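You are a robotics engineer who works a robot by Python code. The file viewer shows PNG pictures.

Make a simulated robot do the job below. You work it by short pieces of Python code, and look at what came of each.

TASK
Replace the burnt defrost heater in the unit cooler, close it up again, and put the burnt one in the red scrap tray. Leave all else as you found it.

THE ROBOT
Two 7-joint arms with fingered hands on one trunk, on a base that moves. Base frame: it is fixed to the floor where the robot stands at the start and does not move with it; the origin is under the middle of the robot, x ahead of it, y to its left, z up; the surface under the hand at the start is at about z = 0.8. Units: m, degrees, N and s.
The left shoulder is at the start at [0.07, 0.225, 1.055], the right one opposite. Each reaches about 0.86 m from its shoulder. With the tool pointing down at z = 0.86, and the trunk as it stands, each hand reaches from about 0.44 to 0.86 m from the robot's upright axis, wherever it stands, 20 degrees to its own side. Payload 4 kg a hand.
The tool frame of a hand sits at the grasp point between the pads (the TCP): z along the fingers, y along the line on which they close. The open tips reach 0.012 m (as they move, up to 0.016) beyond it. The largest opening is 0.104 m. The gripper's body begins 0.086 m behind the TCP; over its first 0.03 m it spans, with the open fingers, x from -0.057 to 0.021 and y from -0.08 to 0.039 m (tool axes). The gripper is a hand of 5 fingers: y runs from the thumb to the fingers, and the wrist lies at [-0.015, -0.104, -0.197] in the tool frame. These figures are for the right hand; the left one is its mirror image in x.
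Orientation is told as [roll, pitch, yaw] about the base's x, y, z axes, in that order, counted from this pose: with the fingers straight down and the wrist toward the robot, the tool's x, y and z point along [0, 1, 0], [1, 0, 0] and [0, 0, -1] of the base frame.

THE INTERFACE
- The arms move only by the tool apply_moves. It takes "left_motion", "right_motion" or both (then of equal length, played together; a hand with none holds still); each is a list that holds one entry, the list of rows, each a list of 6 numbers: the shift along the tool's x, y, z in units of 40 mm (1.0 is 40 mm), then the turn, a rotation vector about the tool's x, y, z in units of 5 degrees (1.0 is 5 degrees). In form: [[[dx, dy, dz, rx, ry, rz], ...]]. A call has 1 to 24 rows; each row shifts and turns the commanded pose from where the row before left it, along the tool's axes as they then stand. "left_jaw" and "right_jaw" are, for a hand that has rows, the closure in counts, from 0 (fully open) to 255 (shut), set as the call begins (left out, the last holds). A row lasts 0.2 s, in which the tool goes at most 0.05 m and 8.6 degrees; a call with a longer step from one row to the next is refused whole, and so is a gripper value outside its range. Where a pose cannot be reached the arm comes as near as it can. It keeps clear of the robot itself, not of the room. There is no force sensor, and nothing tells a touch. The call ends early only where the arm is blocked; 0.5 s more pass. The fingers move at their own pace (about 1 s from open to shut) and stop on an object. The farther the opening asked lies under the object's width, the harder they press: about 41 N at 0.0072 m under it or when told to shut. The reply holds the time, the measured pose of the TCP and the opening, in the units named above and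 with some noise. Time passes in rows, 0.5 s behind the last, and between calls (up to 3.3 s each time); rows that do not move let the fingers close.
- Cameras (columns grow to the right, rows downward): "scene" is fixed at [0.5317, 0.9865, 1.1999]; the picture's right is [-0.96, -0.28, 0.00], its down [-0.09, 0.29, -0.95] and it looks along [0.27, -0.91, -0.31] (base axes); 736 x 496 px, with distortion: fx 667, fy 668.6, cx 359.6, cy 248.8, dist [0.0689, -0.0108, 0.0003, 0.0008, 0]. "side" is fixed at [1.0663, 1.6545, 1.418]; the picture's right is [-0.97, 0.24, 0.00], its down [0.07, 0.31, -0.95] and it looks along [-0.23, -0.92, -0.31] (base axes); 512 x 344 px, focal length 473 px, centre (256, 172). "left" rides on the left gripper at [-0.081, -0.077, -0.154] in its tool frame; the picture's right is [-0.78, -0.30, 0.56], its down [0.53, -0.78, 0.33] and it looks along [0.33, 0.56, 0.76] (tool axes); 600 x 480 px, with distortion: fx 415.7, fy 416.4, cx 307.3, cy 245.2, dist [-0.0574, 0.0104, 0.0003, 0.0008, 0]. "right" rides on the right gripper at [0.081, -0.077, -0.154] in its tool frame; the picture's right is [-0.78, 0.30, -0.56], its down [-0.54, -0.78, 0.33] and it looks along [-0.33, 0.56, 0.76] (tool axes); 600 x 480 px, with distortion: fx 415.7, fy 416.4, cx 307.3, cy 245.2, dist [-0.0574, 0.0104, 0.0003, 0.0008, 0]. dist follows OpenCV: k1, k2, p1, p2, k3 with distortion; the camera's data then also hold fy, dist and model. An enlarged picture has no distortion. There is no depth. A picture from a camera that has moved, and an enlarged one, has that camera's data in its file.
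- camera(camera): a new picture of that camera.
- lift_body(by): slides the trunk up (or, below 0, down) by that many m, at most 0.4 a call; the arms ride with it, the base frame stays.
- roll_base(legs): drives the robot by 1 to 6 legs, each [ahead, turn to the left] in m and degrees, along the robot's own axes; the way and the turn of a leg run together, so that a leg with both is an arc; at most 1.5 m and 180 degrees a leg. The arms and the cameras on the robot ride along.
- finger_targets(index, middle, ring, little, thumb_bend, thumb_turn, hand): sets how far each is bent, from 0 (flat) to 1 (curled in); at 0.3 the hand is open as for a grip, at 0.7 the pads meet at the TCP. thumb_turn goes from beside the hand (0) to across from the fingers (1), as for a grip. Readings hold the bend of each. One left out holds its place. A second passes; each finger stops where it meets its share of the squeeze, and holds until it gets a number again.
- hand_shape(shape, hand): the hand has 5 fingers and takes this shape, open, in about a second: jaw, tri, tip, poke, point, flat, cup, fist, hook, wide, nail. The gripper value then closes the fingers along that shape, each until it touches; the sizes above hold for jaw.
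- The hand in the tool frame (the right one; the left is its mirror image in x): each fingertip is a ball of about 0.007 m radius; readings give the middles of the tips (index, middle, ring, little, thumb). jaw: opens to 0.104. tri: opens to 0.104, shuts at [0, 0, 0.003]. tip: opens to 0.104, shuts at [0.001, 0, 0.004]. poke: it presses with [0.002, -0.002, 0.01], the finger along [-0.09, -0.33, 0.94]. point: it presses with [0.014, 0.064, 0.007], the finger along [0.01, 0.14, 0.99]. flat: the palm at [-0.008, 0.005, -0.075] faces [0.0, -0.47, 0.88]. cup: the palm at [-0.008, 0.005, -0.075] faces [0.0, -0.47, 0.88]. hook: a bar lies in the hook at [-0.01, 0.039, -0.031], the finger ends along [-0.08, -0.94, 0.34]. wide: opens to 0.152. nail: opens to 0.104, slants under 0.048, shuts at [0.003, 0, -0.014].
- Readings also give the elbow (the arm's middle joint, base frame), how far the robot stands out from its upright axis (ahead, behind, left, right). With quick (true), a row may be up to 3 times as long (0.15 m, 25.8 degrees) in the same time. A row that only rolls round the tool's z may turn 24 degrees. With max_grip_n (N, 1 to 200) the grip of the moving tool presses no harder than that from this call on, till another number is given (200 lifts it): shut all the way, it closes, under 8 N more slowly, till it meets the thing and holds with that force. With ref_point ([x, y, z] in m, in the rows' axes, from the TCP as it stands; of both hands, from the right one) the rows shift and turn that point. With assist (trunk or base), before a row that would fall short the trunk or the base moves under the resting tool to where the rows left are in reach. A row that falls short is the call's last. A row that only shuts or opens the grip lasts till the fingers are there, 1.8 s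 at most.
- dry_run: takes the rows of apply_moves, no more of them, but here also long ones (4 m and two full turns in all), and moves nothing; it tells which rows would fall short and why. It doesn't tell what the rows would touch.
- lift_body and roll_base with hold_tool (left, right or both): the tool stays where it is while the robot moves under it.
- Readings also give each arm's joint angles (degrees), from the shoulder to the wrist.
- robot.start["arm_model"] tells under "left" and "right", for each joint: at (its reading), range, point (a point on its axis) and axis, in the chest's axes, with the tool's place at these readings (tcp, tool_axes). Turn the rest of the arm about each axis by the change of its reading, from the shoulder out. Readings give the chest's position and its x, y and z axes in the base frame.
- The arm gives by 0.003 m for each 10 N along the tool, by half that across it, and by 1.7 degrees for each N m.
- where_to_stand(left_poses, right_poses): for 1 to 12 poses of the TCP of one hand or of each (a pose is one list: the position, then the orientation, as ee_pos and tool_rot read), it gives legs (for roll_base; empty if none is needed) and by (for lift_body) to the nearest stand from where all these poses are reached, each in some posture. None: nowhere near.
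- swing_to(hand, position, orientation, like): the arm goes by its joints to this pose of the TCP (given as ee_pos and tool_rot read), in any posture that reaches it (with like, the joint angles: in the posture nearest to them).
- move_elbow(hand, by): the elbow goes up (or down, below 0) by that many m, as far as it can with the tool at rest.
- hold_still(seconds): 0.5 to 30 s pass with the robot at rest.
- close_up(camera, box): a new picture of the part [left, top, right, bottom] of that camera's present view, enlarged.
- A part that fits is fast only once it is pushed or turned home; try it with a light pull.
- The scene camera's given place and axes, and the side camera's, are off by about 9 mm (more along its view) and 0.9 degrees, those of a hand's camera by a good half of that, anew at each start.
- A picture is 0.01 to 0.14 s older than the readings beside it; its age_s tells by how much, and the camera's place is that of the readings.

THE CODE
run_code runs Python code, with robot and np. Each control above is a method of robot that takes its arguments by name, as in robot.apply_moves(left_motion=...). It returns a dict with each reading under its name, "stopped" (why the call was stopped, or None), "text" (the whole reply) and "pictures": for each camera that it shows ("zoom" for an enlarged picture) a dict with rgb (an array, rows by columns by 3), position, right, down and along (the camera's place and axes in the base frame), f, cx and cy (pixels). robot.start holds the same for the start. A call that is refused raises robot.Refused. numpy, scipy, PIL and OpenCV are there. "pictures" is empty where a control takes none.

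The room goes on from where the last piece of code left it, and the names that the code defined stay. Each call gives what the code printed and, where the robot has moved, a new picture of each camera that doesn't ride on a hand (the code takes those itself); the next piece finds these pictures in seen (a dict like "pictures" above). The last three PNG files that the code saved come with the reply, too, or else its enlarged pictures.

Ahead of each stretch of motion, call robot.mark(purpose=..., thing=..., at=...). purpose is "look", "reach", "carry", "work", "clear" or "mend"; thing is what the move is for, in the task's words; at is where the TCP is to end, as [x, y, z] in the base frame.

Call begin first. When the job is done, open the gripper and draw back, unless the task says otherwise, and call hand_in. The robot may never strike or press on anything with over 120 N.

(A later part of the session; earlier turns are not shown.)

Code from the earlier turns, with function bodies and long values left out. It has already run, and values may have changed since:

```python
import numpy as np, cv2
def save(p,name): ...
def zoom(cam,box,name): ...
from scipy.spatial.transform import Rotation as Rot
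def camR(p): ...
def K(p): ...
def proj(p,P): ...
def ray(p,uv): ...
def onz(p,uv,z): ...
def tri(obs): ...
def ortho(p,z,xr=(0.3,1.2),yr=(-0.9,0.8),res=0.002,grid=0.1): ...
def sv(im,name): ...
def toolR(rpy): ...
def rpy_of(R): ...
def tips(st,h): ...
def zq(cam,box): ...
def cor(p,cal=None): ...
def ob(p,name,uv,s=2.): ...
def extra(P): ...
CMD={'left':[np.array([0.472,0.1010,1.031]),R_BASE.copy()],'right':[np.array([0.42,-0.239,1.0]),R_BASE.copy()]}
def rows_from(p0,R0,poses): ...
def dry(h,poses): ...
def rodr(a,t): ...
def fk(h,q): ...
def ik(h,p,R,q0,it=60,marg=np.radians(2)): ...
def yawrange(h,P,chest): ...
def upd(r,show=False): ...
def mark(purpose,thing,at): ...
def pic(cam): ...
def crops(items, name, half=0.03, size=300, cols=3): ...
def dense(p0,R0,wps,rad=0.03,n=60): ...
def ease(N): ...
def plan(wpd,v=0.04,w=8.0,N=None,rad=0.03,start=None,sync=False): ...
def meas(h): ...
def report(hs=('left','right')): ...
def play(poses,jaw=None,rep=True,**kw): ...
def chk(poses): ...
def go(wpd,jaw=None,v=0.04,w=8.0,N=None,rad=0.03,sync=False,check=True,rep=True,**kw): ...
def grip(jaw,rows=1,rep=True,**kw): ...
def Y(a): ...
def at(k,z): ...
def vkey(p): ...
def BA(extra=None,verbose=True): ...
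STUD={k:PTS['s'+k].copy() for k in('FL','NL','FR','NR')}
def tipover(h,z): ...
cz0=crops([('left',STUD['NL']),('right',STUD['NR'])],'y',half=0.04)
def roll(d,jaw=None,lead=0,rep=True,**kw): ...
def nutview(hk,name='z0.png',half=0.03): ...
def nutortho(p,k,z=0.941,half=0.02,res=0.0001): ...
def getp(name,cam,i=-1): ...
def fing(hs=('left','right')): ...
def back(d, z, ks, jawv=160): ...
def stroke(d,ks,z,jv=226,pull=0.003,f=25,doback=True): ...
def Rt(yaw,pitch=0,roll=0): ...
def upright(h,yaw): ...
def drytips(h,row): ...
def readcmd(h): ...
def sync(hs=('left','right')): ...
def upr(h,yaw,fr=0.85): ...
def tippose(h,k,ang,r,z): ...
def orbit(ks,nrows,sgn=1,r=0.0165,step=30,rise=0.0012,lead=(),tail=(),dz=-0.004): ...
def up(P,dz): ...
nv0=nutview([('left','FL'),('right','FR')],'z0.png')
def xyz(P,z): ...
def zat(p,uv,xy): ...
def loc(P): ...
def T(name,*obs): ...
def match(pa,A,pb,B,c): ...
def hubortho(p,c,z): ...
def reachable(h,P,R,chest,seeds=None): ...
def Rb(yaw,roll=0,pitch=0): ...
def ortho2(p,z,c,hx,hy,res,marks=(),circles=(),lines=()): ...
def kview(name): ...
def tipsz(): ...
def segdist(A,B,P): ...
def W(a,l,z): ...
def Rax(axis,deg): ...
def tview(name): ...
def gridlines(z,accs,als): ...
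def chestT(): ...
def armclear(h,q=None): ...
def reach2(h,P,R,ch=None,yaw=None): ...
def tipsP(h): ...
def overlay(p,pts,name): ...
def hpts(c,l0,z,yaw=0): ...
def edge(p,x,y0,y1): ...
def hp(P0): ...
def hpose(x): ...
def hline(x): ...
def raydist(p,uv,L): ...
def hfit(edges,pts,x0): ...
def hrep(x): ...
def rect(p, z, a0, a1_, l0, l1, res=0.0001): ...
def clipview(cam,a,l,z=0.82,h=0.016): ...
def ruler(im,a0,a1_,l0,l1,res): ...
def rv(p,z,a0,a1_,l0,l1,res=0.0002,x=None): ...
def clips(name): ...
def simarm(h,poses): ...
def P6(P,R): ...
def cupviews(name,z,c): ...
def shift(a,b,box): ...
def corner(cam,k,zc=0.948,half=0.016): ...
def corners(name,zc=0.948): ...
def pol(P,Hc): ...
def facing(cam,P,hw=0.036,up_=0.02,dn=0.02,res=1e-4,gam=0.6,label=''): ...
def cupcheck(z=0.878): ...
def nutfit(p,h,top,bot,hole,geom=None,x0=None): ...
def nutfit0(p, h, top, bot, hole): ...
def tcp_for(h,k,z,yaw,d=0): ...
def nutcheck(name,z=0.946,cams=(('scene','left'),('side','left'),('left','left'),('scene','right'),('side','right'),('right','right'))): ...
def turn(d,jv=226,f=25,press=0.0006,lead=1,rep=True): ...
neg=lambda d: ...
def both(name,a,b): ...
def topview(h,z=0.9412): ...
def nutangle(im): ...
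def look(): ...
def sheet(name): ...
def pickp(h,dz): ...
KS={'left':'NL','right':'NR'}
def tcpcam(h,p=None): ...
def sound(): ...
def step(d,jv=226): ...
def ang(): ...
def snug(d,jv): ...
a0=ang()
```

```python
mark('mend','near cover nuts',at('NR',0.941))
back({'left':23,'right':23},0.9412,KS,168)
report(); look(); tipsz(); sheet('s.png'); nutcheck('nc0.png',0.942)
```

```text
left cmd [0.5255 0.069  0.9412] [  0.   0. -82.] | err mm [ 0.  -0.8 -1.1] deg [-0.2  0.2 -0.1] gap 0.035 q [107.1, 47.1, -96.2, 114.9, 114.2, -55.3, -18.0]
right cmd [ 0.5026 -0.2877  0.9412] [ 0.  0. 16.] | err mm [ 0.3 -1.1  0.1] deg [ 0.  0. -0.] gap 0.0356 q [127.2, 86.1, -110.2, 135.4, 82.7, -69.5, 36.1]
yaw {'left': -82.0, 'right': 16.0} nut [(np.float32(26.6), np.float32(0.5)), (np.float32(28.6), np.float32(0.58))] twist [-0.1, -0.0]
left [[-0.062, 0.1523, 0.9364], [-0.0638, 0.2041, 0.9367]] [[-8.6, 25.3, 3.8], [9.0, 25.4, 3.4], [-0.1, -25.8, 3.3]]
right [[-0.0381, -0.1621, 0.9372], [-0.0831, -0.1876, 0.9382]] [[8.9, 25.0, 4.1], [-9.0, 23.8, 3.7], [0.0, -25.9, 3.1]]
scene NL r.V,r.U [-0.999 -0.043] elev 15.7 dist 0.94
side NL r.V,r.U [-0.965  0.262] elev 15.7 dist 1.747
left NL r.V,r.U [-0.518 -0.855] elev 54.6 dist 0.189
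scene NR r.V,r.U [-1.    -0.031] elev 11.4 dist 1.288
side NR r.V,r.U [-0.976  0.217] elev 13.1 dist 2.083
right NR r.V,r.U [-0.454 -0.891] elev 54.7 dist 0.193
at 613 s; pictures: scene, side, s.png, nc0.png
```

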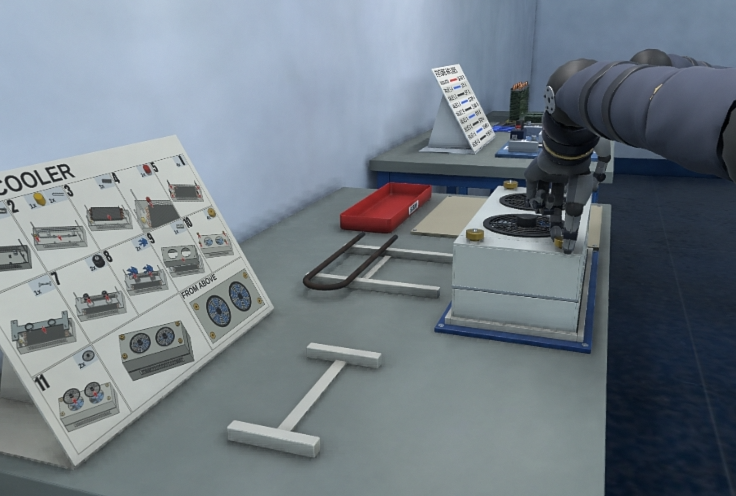

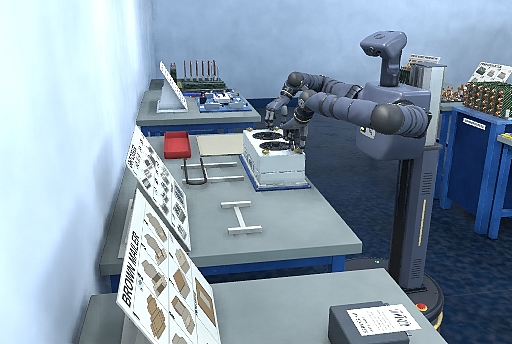

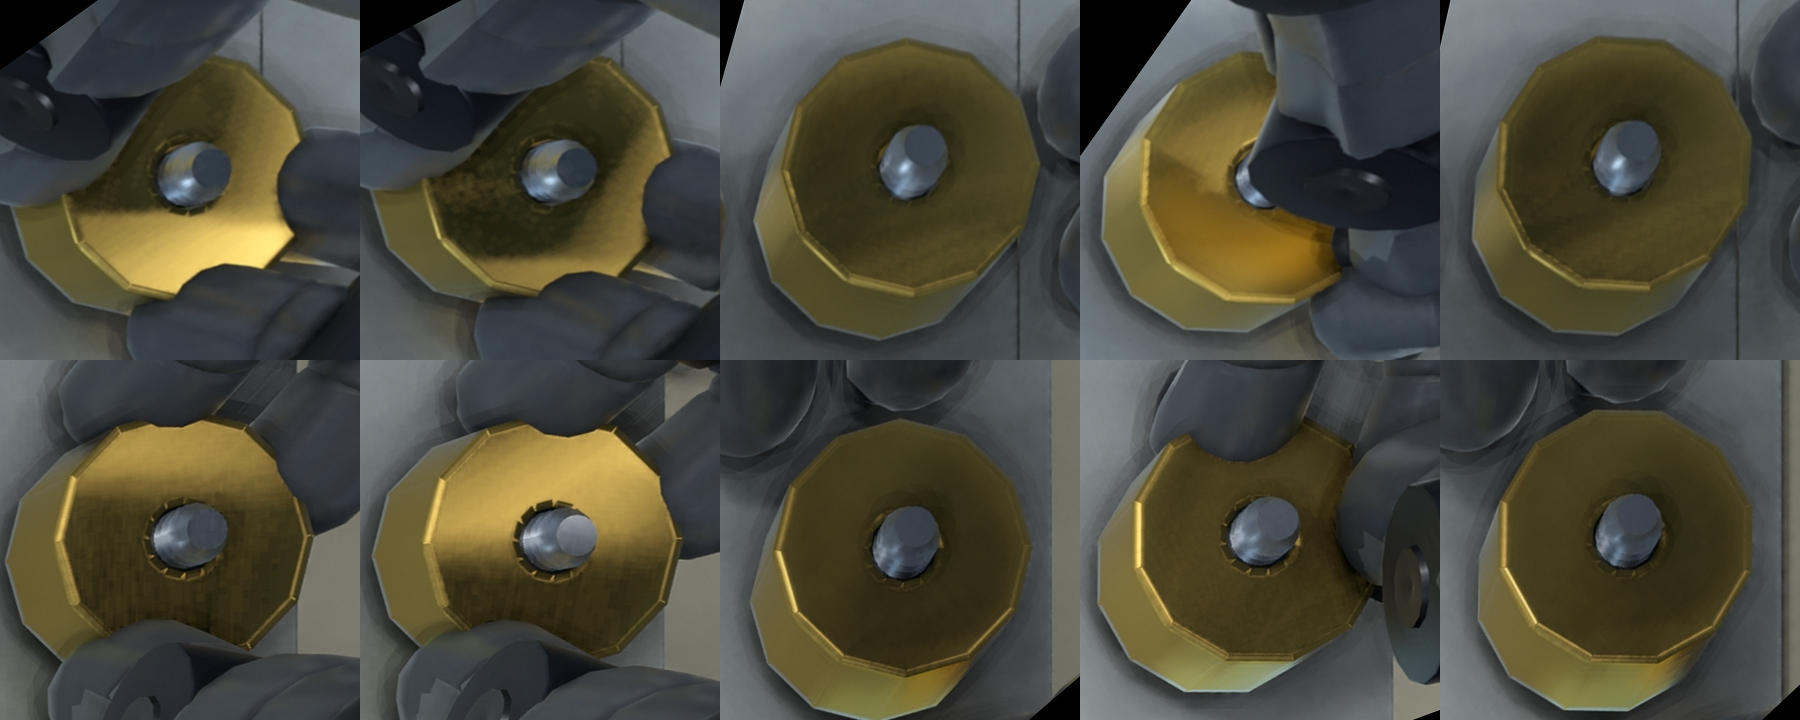

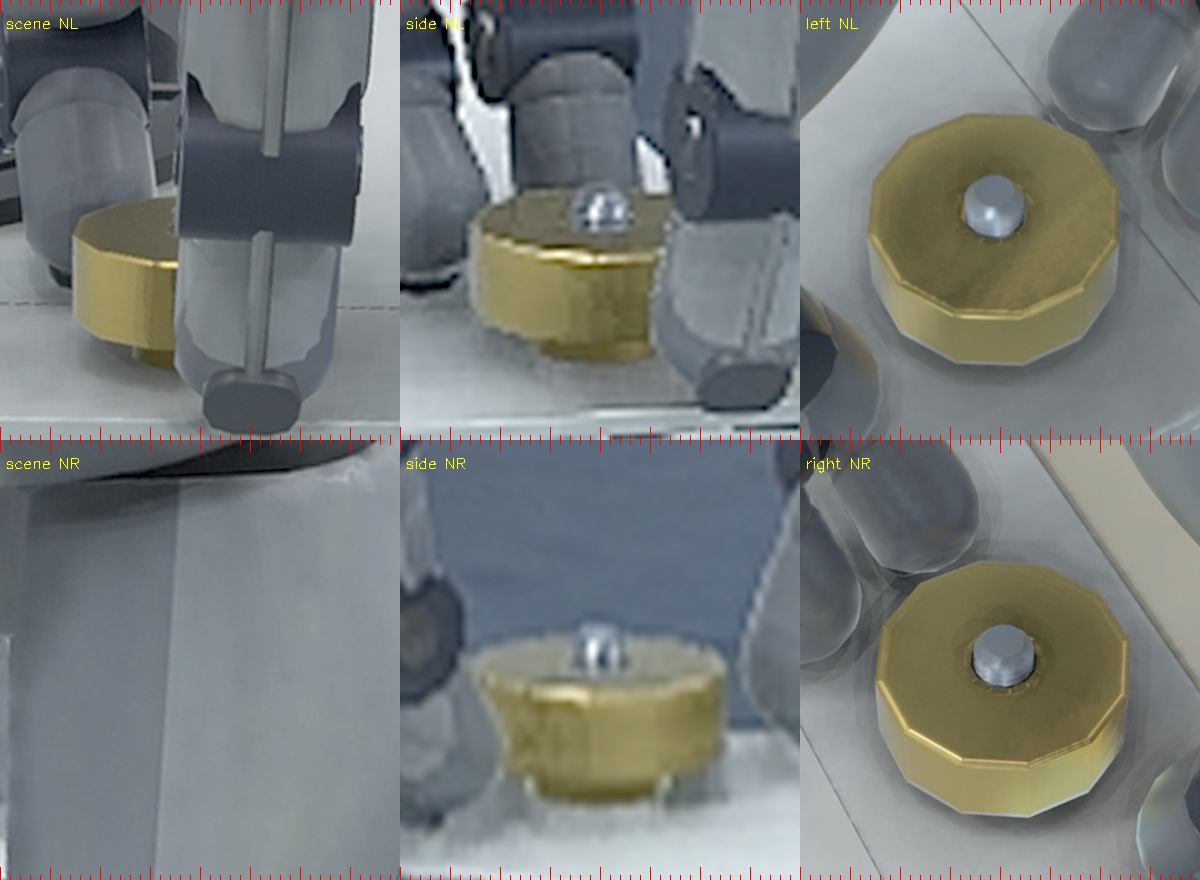

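```python
mark('work','near cover nuts',at('NR',0.941))
a0=ang(); turn({'left':-12,'right':-12},jv=221,press=0,lead=2); look(); print(a0,ang()); tipsz()
for i in range(2):
    o=snug({'left':-12,'right':-12},221); tipsz()
    if any(v[1]>0.004 for v in o.values()): break
sheet('s.png')
```

```text
left cmd [0.5255 0.069  0.9412] [  0.   0. -94.] | err mm [-0.3 -0.5 -0.9] deg [0.1 0.1 0.2] gap 0.0152 q [103.4, 45.1, -92.5, 110.2, 120.7, -61.2, -33.0]
right cmd [ 0.5026 -0.2877  0.9412] [0. 0. 4.] | err mm [-0.3 -0.6 -1.9] deg [0.2 0.  0.4] gap 0.0154 q [126.5, 83.7, -109.4, 138.3, 76.5, -74.8, 52.5]
yaw {'left': -94.0, 'right': 4.0} nut [(np.float32(26.1), np.float32(0.33)), (np.float32(28.3), np.float32(0.46))] twist [0.2, 0.4]
{'left': 26.600000381469727, 'right': 28.600000381469727} {'left': 26.100000381469727, 'right': 28.299999237060547}
left [[-0.067, 0.1657, 0.9371], [-0.0623, 0.1915, 0.9386]] [[-8.1, 13.4, 3.2], [8.7, 12.2, 2.7], [-3.5, -12.4, 1.7]]
right [[-0.0465, -0.1673, 0.9361], [-0.0709, -0.1824, 0.9372]] [[9.2, 14.2, 3.2], [-9.3, 13.9, 3.7], [-2.3, -12.0, 2.1]]
left cmd [0.5255 0.069  0.9412] [   0.    0. -106.] | err mm [-1.4 -1.4  0.1] deg [-0.1  0.   0.3] gap 0.0151 q [100.9, 42.4, -90.5, 105.4, 125.7, -67.5, -46.6]
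right cmd [ 0.5026 -0.2877  0.9412] [ 0.  0. -8.] | err mm [-2.3 -1.3 -0.8] deg [ 0.2 -0.2  0. ] gap 0.0163 q [125.4, 80.0, -109.0, 140.1, 71.6, -81.4, 68.9]
yaw {'left': -106.0, 'right': -8.0} nut [(np.float32(14.8), np.float32(0.33)), (np.float32(27.6), np.float32(0.42))] twist [0.3, 0.0]
    left nut turned -11.3 err 2.0 twist 0.3
    right nut turned -0.7 err 2.6 twist 0.0
left [[-0.0711, 0.1674, 0.9382], [-0.06, 0.1911, 0.9393]] [[-8.7, 12.8, 3.1], [9.0, 13.0, 3.3], [-2.8, -12.7, 2.0]]
right [[-0.0458, -0.1731, 0.9372], [-0.0742, -0.1802, 0.9383]] [[7.3, 14.9, 3.3], [-8.9, 13.3, 3.1], [-1.9, -12.8, 2.0]]
left cmd [0.5255 0.069  0.9412] [   0.    0. -118.] | err mm [-1.4  0.3 -0.6] deg [-0.   0.1  0.1] gap 0.0167 q [98.5, 39.1, -88.0, 100.6, 129.0, -75.5, -58.3]
right cmd [ 0.5026 -0.2877  0.9412] [  0.   0. -20.] | err mm [-2.6 -1.1 -1. ] deg [-0.  -0.3  0.1] gap 0.015 q [124.5, 75.2, -108.5, 140.9, 69.8, -88.9, 84.0]
yaw {'left': -118.0, 'right': -20.0} nut [(np.float32(5.0), np.float32(0.31)), (np.float32(23.0), np.float32(0.35))] twist [0.1, 0.1]
    left nut turned -9.8 err 1.4 twist 0.1
    right nut turned -4.6 err 2.8 twist 0.1
left [[-0.0736, 0.1734, 0.9375], [-0.0574, 0.1926, 0.9386]] [[-9.7, 11.4, 3.1], [9.0, 13.0, 3.3], [-2.8, -12.7, 2.0]]
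right [[-0.0454, -0.1751, 0.9374], [-0.0739, -0.1786, 0.9381]] [[8.3, 14.4, 2.9], [-8.9, 12.5, 2.2], [-3.0, -12.0, 2.0]]
at 616 s; pictures: scene, side, s.png
```

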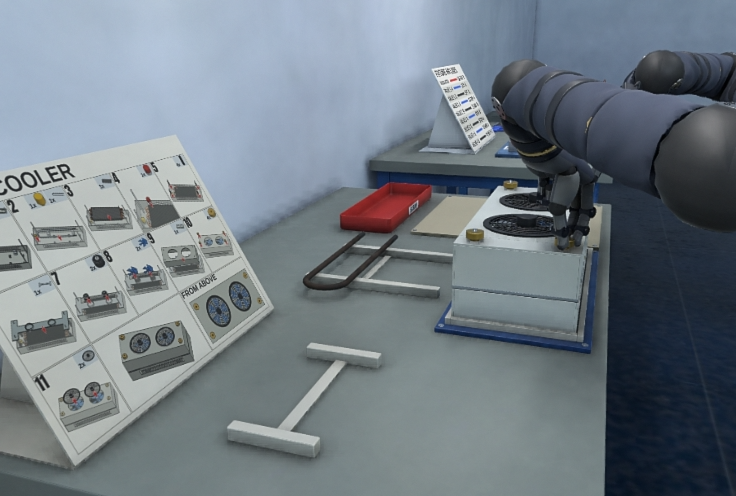

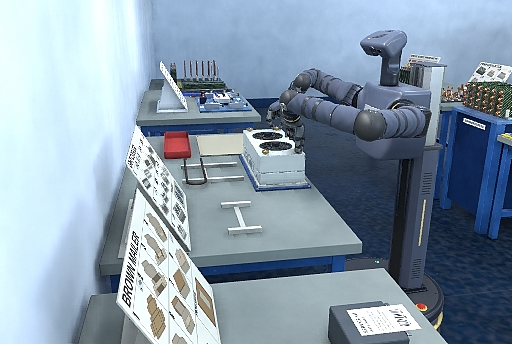

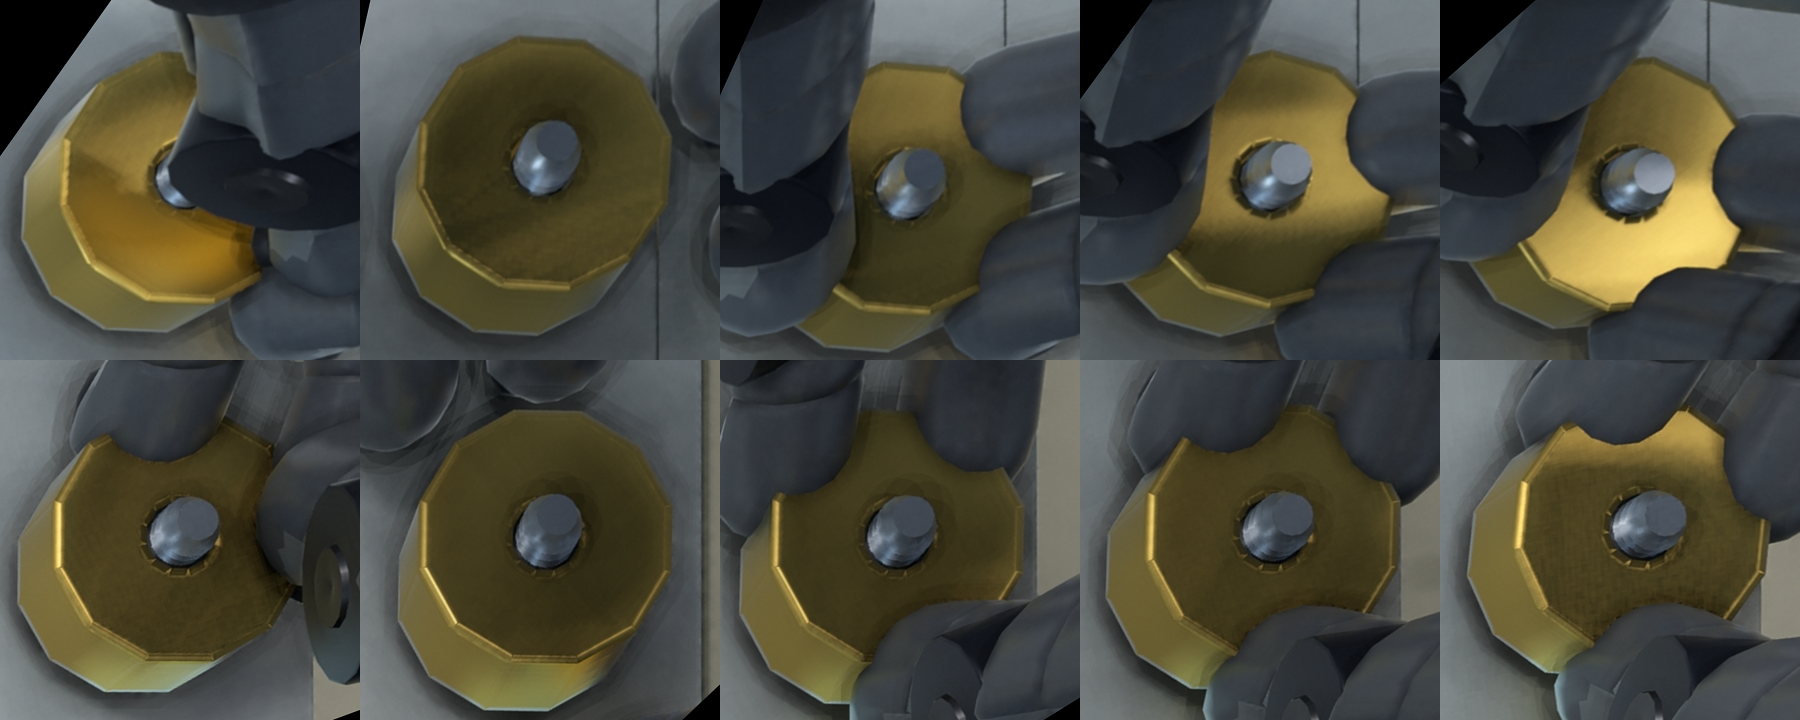

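```python
import glob,os,time
fs=sorted(glob.glob('*.png')+glob.glob('*.pkl'),key=os.path.getmtime); print(os.getcwd(),len(fs))
t0=os.path.getmtime(fs[0]); print([(f,int((os.path.getmtime(f)-t0)/60)) for f in fs])
def walk(o,name,d=0):
    if isinstance(o,dict) and 'rgb' in o and 'position' in o: yield name,o
    elif isinstance(o,dict) and d<3:
        for k,v in o.items(): yield from walk(v,name+'[%r]'%k,d+1)
    elif isinstance(o,(list,tuple)) and d<3 and len(o)<50:
        for k,v in enumerate(o): yield from walk(v,name+'[%d]'%k,d+1)
for k,v in list(globals().items()):
    if k.startswith('_'): continue
    for n,o in walk(v,k): print(n,o.get('cam'),int(o['f']),np.round(o['position'],2),end=' | ')
```

```text
/workdir/runs/start0 70
[('y1.png', 0), ('y2.png', 0), ('y0.png', 5), ('o.png', 17), ('l.png', 20), ('r.png', 20), ('R8.png', 22), ('L8.png', 22), ('S8.png', 22), ('zA.png', 22), ('zS.png', 22), ('zB.png', 22), ('zC.png', 22), ('zD.png', 22), ('zE.png', 22), ('zF.png', 22), ('zG.png', 22), ('o1.png', 25), ('o2.png', 25), ('zH.png', 25), ('L9.png', 28), ('R9.png', 28), ('L10.png', 28), ('L11.png', 29), ('R10.png', 29), ('L12.png', 29), ('R11.png', 30), ('R14.png', 31), ('zP.png', 31), ('L13.png', 31), ('R15.png', 31), ('z3.png', 32), ('L15.png', 33), ('a2.png', 34), ('L16.png', 34), ('a1.png', 35), ('zT.png', 35), ('R16.png', 35), ('a3.png', 40), ('z1.png', 41), ('k.png', 42), ('L18.png', 42), ('zr.png', 43), ('sd.png', 54), ('sh.png', 55), ('s3.png', 56), ('s1.png', 63), ('s2.png', 63), ('k0.png', 67), ('k1.png', 67), ('k2.png', 67), ('c0.png', 67), ('z2.png', 68), ('sc.png', 69), ('m0.png', 70), ('m1.png', 70), ('n2.png', 70), ('n4.png', 77), ('n3.png', 78), ('c1.png', 80), ('c2.png', 81), ('c.png', 82), ('h.png', 82), ('a.png', 83), ('n0.png', 83), ('n1.png',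 83), ('z0.png', 87), ('nc.png', 93), ('nc0.png', 97), ('s.png', 97)]
seen['scene'] None 667 [0.53 0.99 1.2 ] | seen['side'] None 472 [1.07 1.65 1.42] | L0 left 415 [0.4  0.02 1.18] | S0 scene 667 [0.53 0.99 1.2 ] | D0 side 472 [1.07 1.65 1.42] | zl left 932 [0.4  0.02 1.18] | zr right 1950 [ 0.48 -0.32  1.02] | zs[0] left 1786 [0.68 0.13 1.01] | zs[1] right 1886 [ 0.39 -0.53  1.02] | zd side 2846 [1.07 1.65 1.42] | st['pictures']['scene'] scene 667 [0.53 0.99 1.2 ] | st['pictures']['right'] None 415 [ 0.34 -0.16  1.15] | st['pictures']['left'] None 415 [0.4  0.02 1.18] | st['pictures']['side'] side 472 [1.07 1.65 1.42] | c right 415 [ 0.49 -0.18  1.14] | za left 630 [0.4  0.02 1.18] | zb right 630 [ 0.34 -0.16  1.15] | s1 scene 3345 [0.53 0.99 1.2 ] | s2 side 2846 [1.07 1.65 1.42] | s3 scene 4160 [0.53 0.99 1.2 ] | d1 side 1161 [1.07 1.65 1.42] | r1 right 1353 [ 0.34 -0.16  1.15] | l1 left 962 [0.4  0.02 1.18] | s4 scene 2246 [0.53 0.99 1.2 ] | tl left 2038 [0.67 0.1  1.1 ] | tr right 2027 [ 0.66 -0.33  1.07] | cz[0] scene 2970 [0.53 0.99 1.2 ] | ST['pictures']['scene'] scene 667 [0.53 0.99 1.2 ] | ST['pictures']['right'] None 415 [ 0.34 -0.16  1.15] | ST['pictures']['left'] None 415 [0.4  0.02 1.18] | ST['pictures']['side'] side 472 [1.07 1.65 1.42] | L1 left 415 [0.49 0.02 1.18] | L2 left 415 [0.53 0.18 1.13] | R2 right 415 [ 0.58 -0.21  1.13] | Traceback (most recent call last):
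  File "code233", line 12, in <module>
    for n,o in walk(v,k): print(n,o.get('cam'),int(o['f']),np.round(o['position'],2),end=' | ')
               ~~~~^^^^^
  File "code233", line 7, in walk
    for k,v in o.items(): yield from walk(v,name+'[%r]'%k,d+1)
                                                 ~~~~~~^~
TypeError: not all arguments converted during string formatting
at 616 s; pictures: none, as the robot has not moved
```

```python
def walk(o,name,d=0):
    if isinstance(o,dict) and 'rgb' in o and 'position' in o: yield name,o
    elif isinstance(o,dict) and d<3:
        for k,v in o.items(): yield from walk(v,name+'['+repr(k)+']',d+1)
    elif isinstance(o,(list,tuple)) and d<3 and len(o)<50:
        for k,v in enumerate(o): yield from walk(v,name+'[%d]'%k,d+1)
allp={}
for k,v in list(globals().items()):
    if k.startswith('_') or k=='allp': continue
    for n,o in walk(v,k): allp[n]=o
names=[n for n,o in allp.items() if o['f']>900 and np.linalg.norm(np.array(o['position'])-[1.07,1.65,1.42])>0.1]
print(len(names),names)
th=[]
for n in names:
    im=cv2.resize(np.asarray(allp[n]['rgb']).astype(np.uint8),(200,150)); cv2.putText(im,n[:22],(2,12),0,0.45,(255,255,0),1); th.append(im)
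while len(th)%9: th.append(np.zeros_like(th[0]))
sv(np.vstack([np.hstack(th[i:i+9]) for i in range(0,len(th),9)]),'all.png')
```

```text
134 ['zl', 'zr', 'zs[0]', 'zs[1]', 's1', 's3', 'r1', 'l1', 's4', 'tl', 'tr', 'cz[0]', 'cz0[0]', 'cz0[1]', 'nv[0]', 'nv[1]', 'nv0[0]', 'nv0[1]', 'nv2[0]', 'nv2[1]', 'hv0[0]', 'hv0[1]', 'hv1[0]', 'hv1[1]', 'hv2[0]', 'hv2[1]', 'sA', 'sB', 'zr4', 'zl4', 'sC', 'sD', 'sB2', 'hvF[0]', 'hvF[1]', 'sE', 'zB', 'zC', "k0['left']", "k0['right']", "k1['left']", "k1['right']", "k2['left']", "k2['right']", 'sF', 'tA', 'tB', 'tC', 'sG', 'a2', 'hs', "t0_['left']", "t0_['right']", "t1_['left']", "t1_['right']", "t2_['left']", "t2_['right']", "t3_['left']", "t3_['right']", 'sH', "t4_['left']", "t4_['right']", 'sI', 'zS', 'zD', 'zE', 'zF', 'zG', 'zH', 'zR', 'z1', 'z2', 'z3', 'zP', 'zL', 'zY', 'a3', 'edges[0][0]', 'edges[1][0]', 'edges[2][0]', 'edges[3][0]', 'pts[0][0]', 'zT', 'edges2[0][0]', 'edges2[1][0]', 'edges2[2][0]', 'edges2[3][0]', 'sc', 'zB2', 'zC2', "k3['left']", "k3['right']", 'scb', 's_big', 'sh', 'sh0', 'shA', "k4['left']", "k4['right']", 'shB', "k5['left']", "k5['right']", 'ql', 'qr', "k6['left']", "k6['right']", "k7['left']", "k7['right']", "k8['left']", "k8['right']", 'cl[0]', 'cl[1]', 'cl[2]', 'n0[0]', 'n0[1]', 'n1[0]', 'n1[1]', 'n2[0]', 'n2[1]', 'n3[0]', 'n3[1]', 'n4[0]', 'n4[1]', 'n5[0]', 'n5[1]', 'n6[0]', 'n6[1]', 'na[0]', 'na[1]', 'nb[0]', 'nb[1]', 'zv[0]', 'zv[1]', 'z_']
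at 616 s; pictures: none, as the robot has not moved
```

View /workdir/runs/start0/all.png

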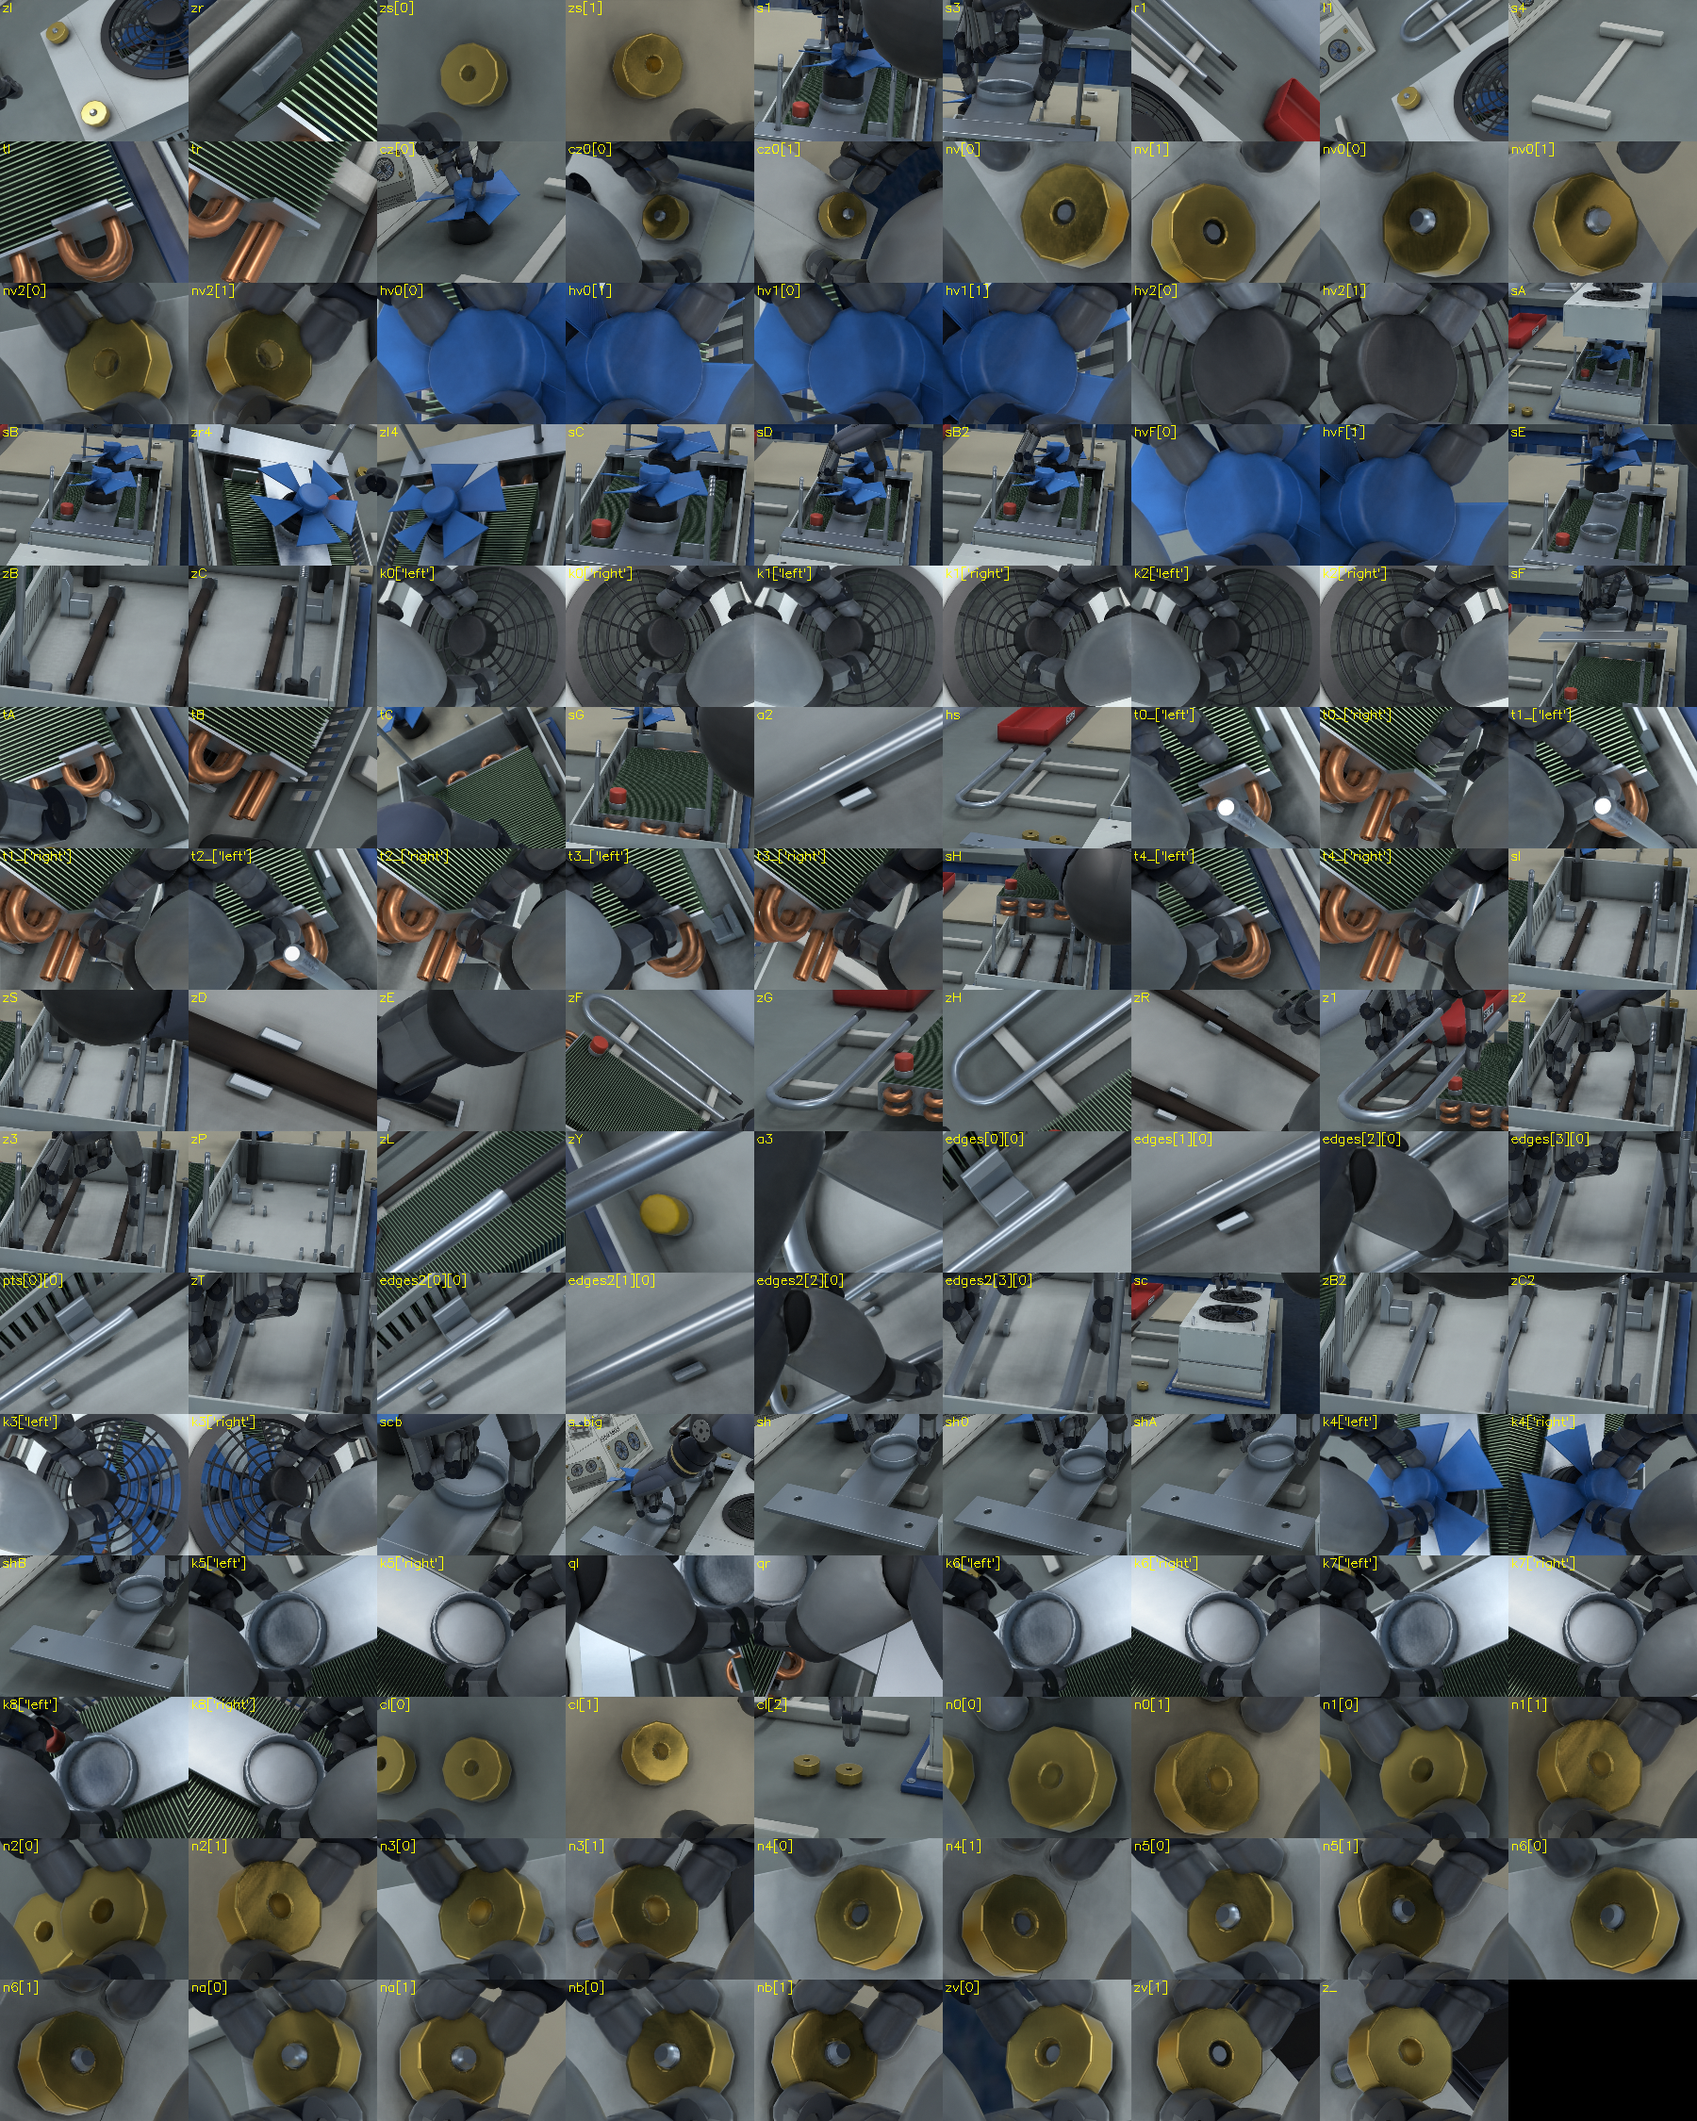

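```python
def nearest(p):
    c=cor(p); X=onz(c,(p['rgb'].shape[1]/2,p['rgb'].shape[0]/2),0.941)[0]; return min(STUD,key=lambda k:np.linalg.norm(STUD[k][:2]-X[:2]))
def face(p,k,zc=0.9415,hw=0.015,res=5e-5,gam=0.6):
    c=cor(p); P=at(k,zc); n=(P-c['position']); n/=np.linalg.norm(n); r=np.cross(n,[0,0,1.]); r/=np.linalg.norm(r); upv=np.cross(r,n)
    N=int(round(hw/res)); a,b=np.meshgrid(np.arange(-N,N)*res,np.arange(N,-N,-1)*res)
    X=P+a[...,None]*r+b[...,None]*upv; m=proj(c,X.reshape(-1,3)).reshape(a.shape+(2,)).astype(np.float32)
    im=cv2.remap(np.asarray(p['rgb']).astype(np.uint8),m[...,0],m[...,1],cv2.INTER_CUBIC); im=np.clip((im/255.)**gam*255,0,255).astype(np.uint8)
    el=np.degrees(np.arcsin(-n[2])); cv2.putText(im,'%s el %.1f'%(k,el),(5,18),0,0.6,(255,255,0),1); return im
now=nutview(list(KS.items()),'z0.png')
ims=[]
for p in [nv0[0],cz0[0],now[0],nv0[1],cz0[1],now[1]]:
    k=nearest(p); ims.append(face(p,k)); q=loc(at(k,0.9412)); t=np.ascontiguousarray(rect(p,0.9412,q[0]-0.018,q[0]+0.018,q[1]-0.018,q[1]+0.018,0.0001)[:360,:360]); print(k,p['cam'],np.round(p['position'],3),nutangle(t))
sv(np.vstack([np.hstack(ims[:3]),np.hstack(ims[3:])]),'cmp.png')
```

```text
FL left [0.669 0.169 1.095] (np.float32(14.8), np.float32(0.47))
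NL left [0.532 0.182 1.094] (np.float32(20.3), np.float32(0.41))
NL left [0.488 0.176 1.096] (np.float32(5.0), np.float32(0.3))
FR right [ 0.654 -0.188  1.095] (np.float32(14.7), np.float32(0.48))
NR right [ 0.585 -0.21   1.094] (np.float32(20.2), np.float32(0.44))
NR right [ 0.455 -0.189  1.095] (np.float32(23.1), np.float32(0.35))
at 616 s; pictures: z0.png, cmp.png
```

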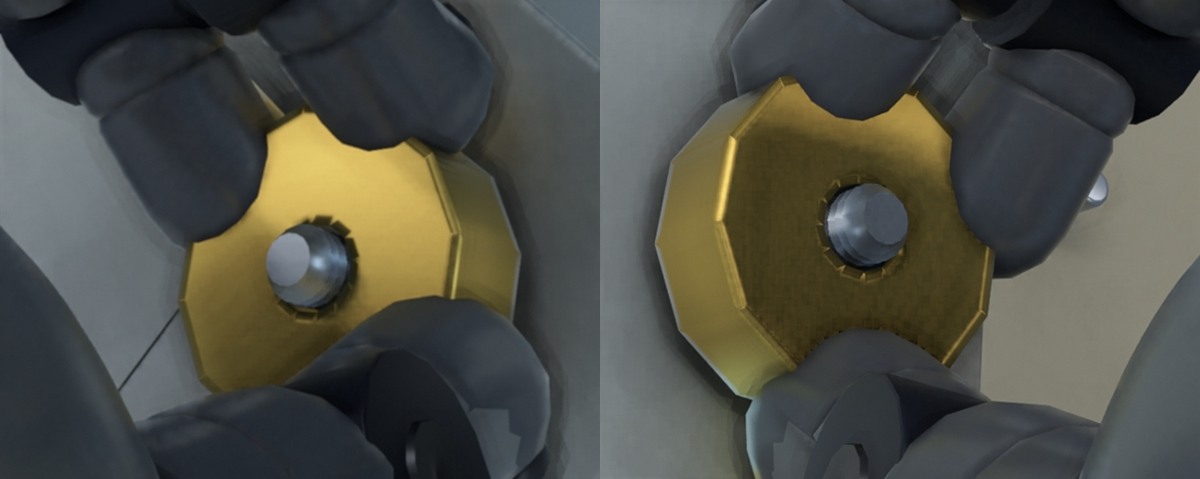

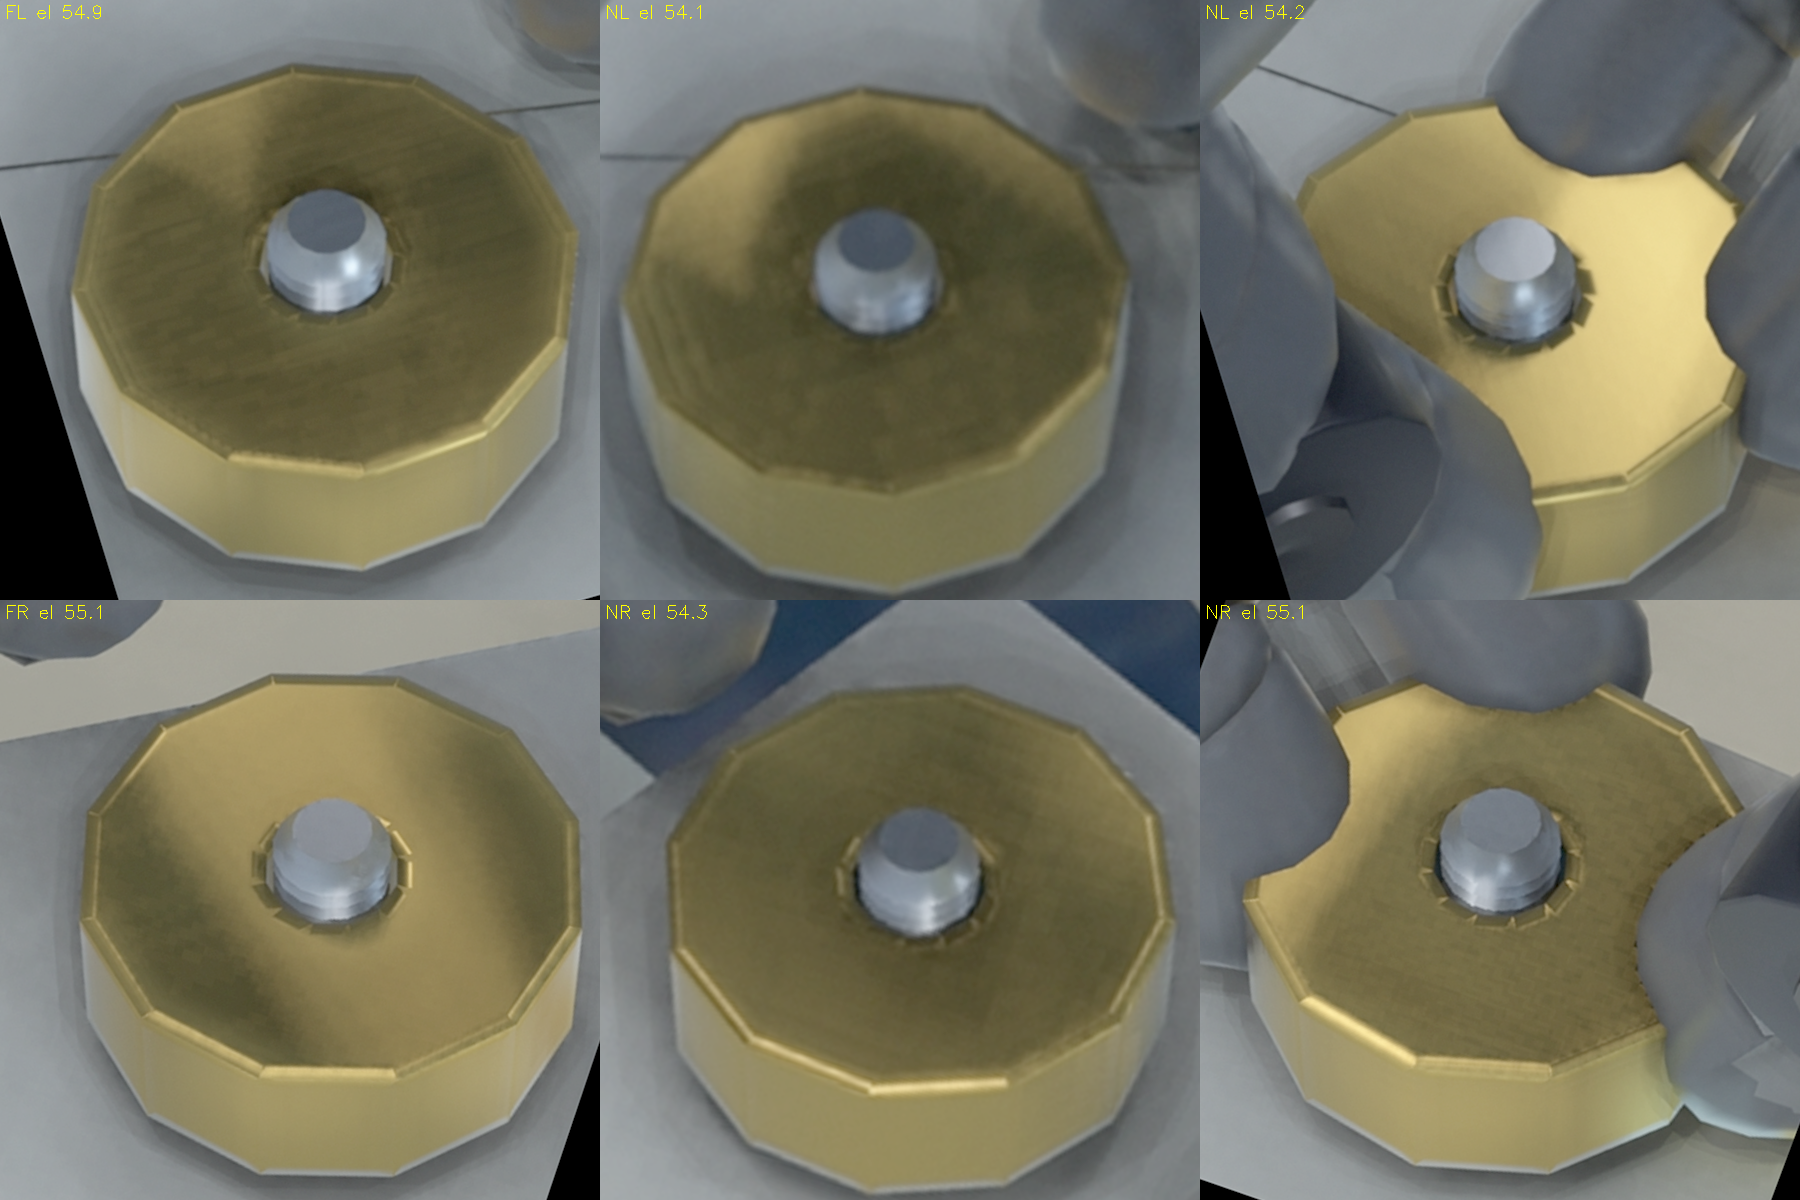

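```python
for i in range(2):
    o=snug({'left':-15,'right':-15},221); tipsz()
    if any(v[1]>0.004 for v in o.values()): break
sheet('s.png')
```

```text
left cmd [0.5255 0.069  0.9412] [   0.    0. -133.] | err mm [-1.4  0.8  0.7] deg [ 0.  -0.1  0.2] gap 0.0163 q [97.4, 34.6, -87.1, 94.8, 131.9, -84.6, -71.6]
right cmd [ 0.5026 -0.2877  0.9412] [  0.   0. -35.] | err mm [-2.8 -1.1 -0.6] deg [-0.  -0.2  0.3] gap 0.0149 q [126.5, 68.0, -111.8, 139.7, 71.6, -96.7, 102.0]
yaw {'left': -133.0, 'right': -35.0} nut [(np.float32(24.1), np.float32(0.26)), (np.float32(10.1), np.float32(0.33))] twist [0.2, 0.3]
    left nut turned -10.9 err 1.6 twist 0.2
    right nut turned -12.9 err 3.0 twist 0.3
left [[-0.0748, 0.1776, 0.9388], [-0.0544, 0.1917, 0.9402]] [[-9.7, 11.4, 3.1], [9.1, 13.5, 3.3], [-2.8, -12.4, 1.7]]
right [[-0.0442, -0.1795, 0.9366], [-0.0743, -0.1742, 0.9387]] [[8.7, 15.3, 4.1], [-8.0, 12.6, 2.3], [-2.3, -13.3, 1.8]]
left cmd [0.5255 0.069  0.9412] [   0.    0. -148.] | err mm [-1.2  0.9  0.6] deg [-0.1 -0.1  0.2] gap 0.0171 q [96.0, 29.8, -85.4, 89.9, 132.4, -94.1, -83.1]
right cmd [ 0.5026 -0.2877  0.9412] [  0.   0. -50.] | err mm [-1.1 -0.8  0.4] deg [-0.5 -0.4  0.2] gap 0.0158 q [124.8, 61.5, -111.1, 137.0, 75.7, -104.6, 118.6]
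yaw {'left': -148.0, 'right': -50.0} nut [(np.float32(9.2), np.float32(0.32)), (np.float32(3.7), np.float32(0.41))] twist [0.2, 0.2]
    left nut turned -14.9 err 1.5 twist 0.2
    right nut turned -6.4 err 1.4 twist 0.2
left [[-0.0748, 0.1816, 0.9387], [-0.0509, 0.1908, 0.94]] [[-9.7, 11.4, 3.1], [8.7, 14.6, 2.3], [-3.2, -13.3, 1.8]]
right [[-0.0433, -0.1836, 0.9378], [-0.0724, -0.1713, 0.9392]] [[8.7, 15.1, 4.0], [-8.0, 12.6, 2.3], [-3.8, -13.9, 2.3]]
at 618 s; pictures: scene, side, s.png
```

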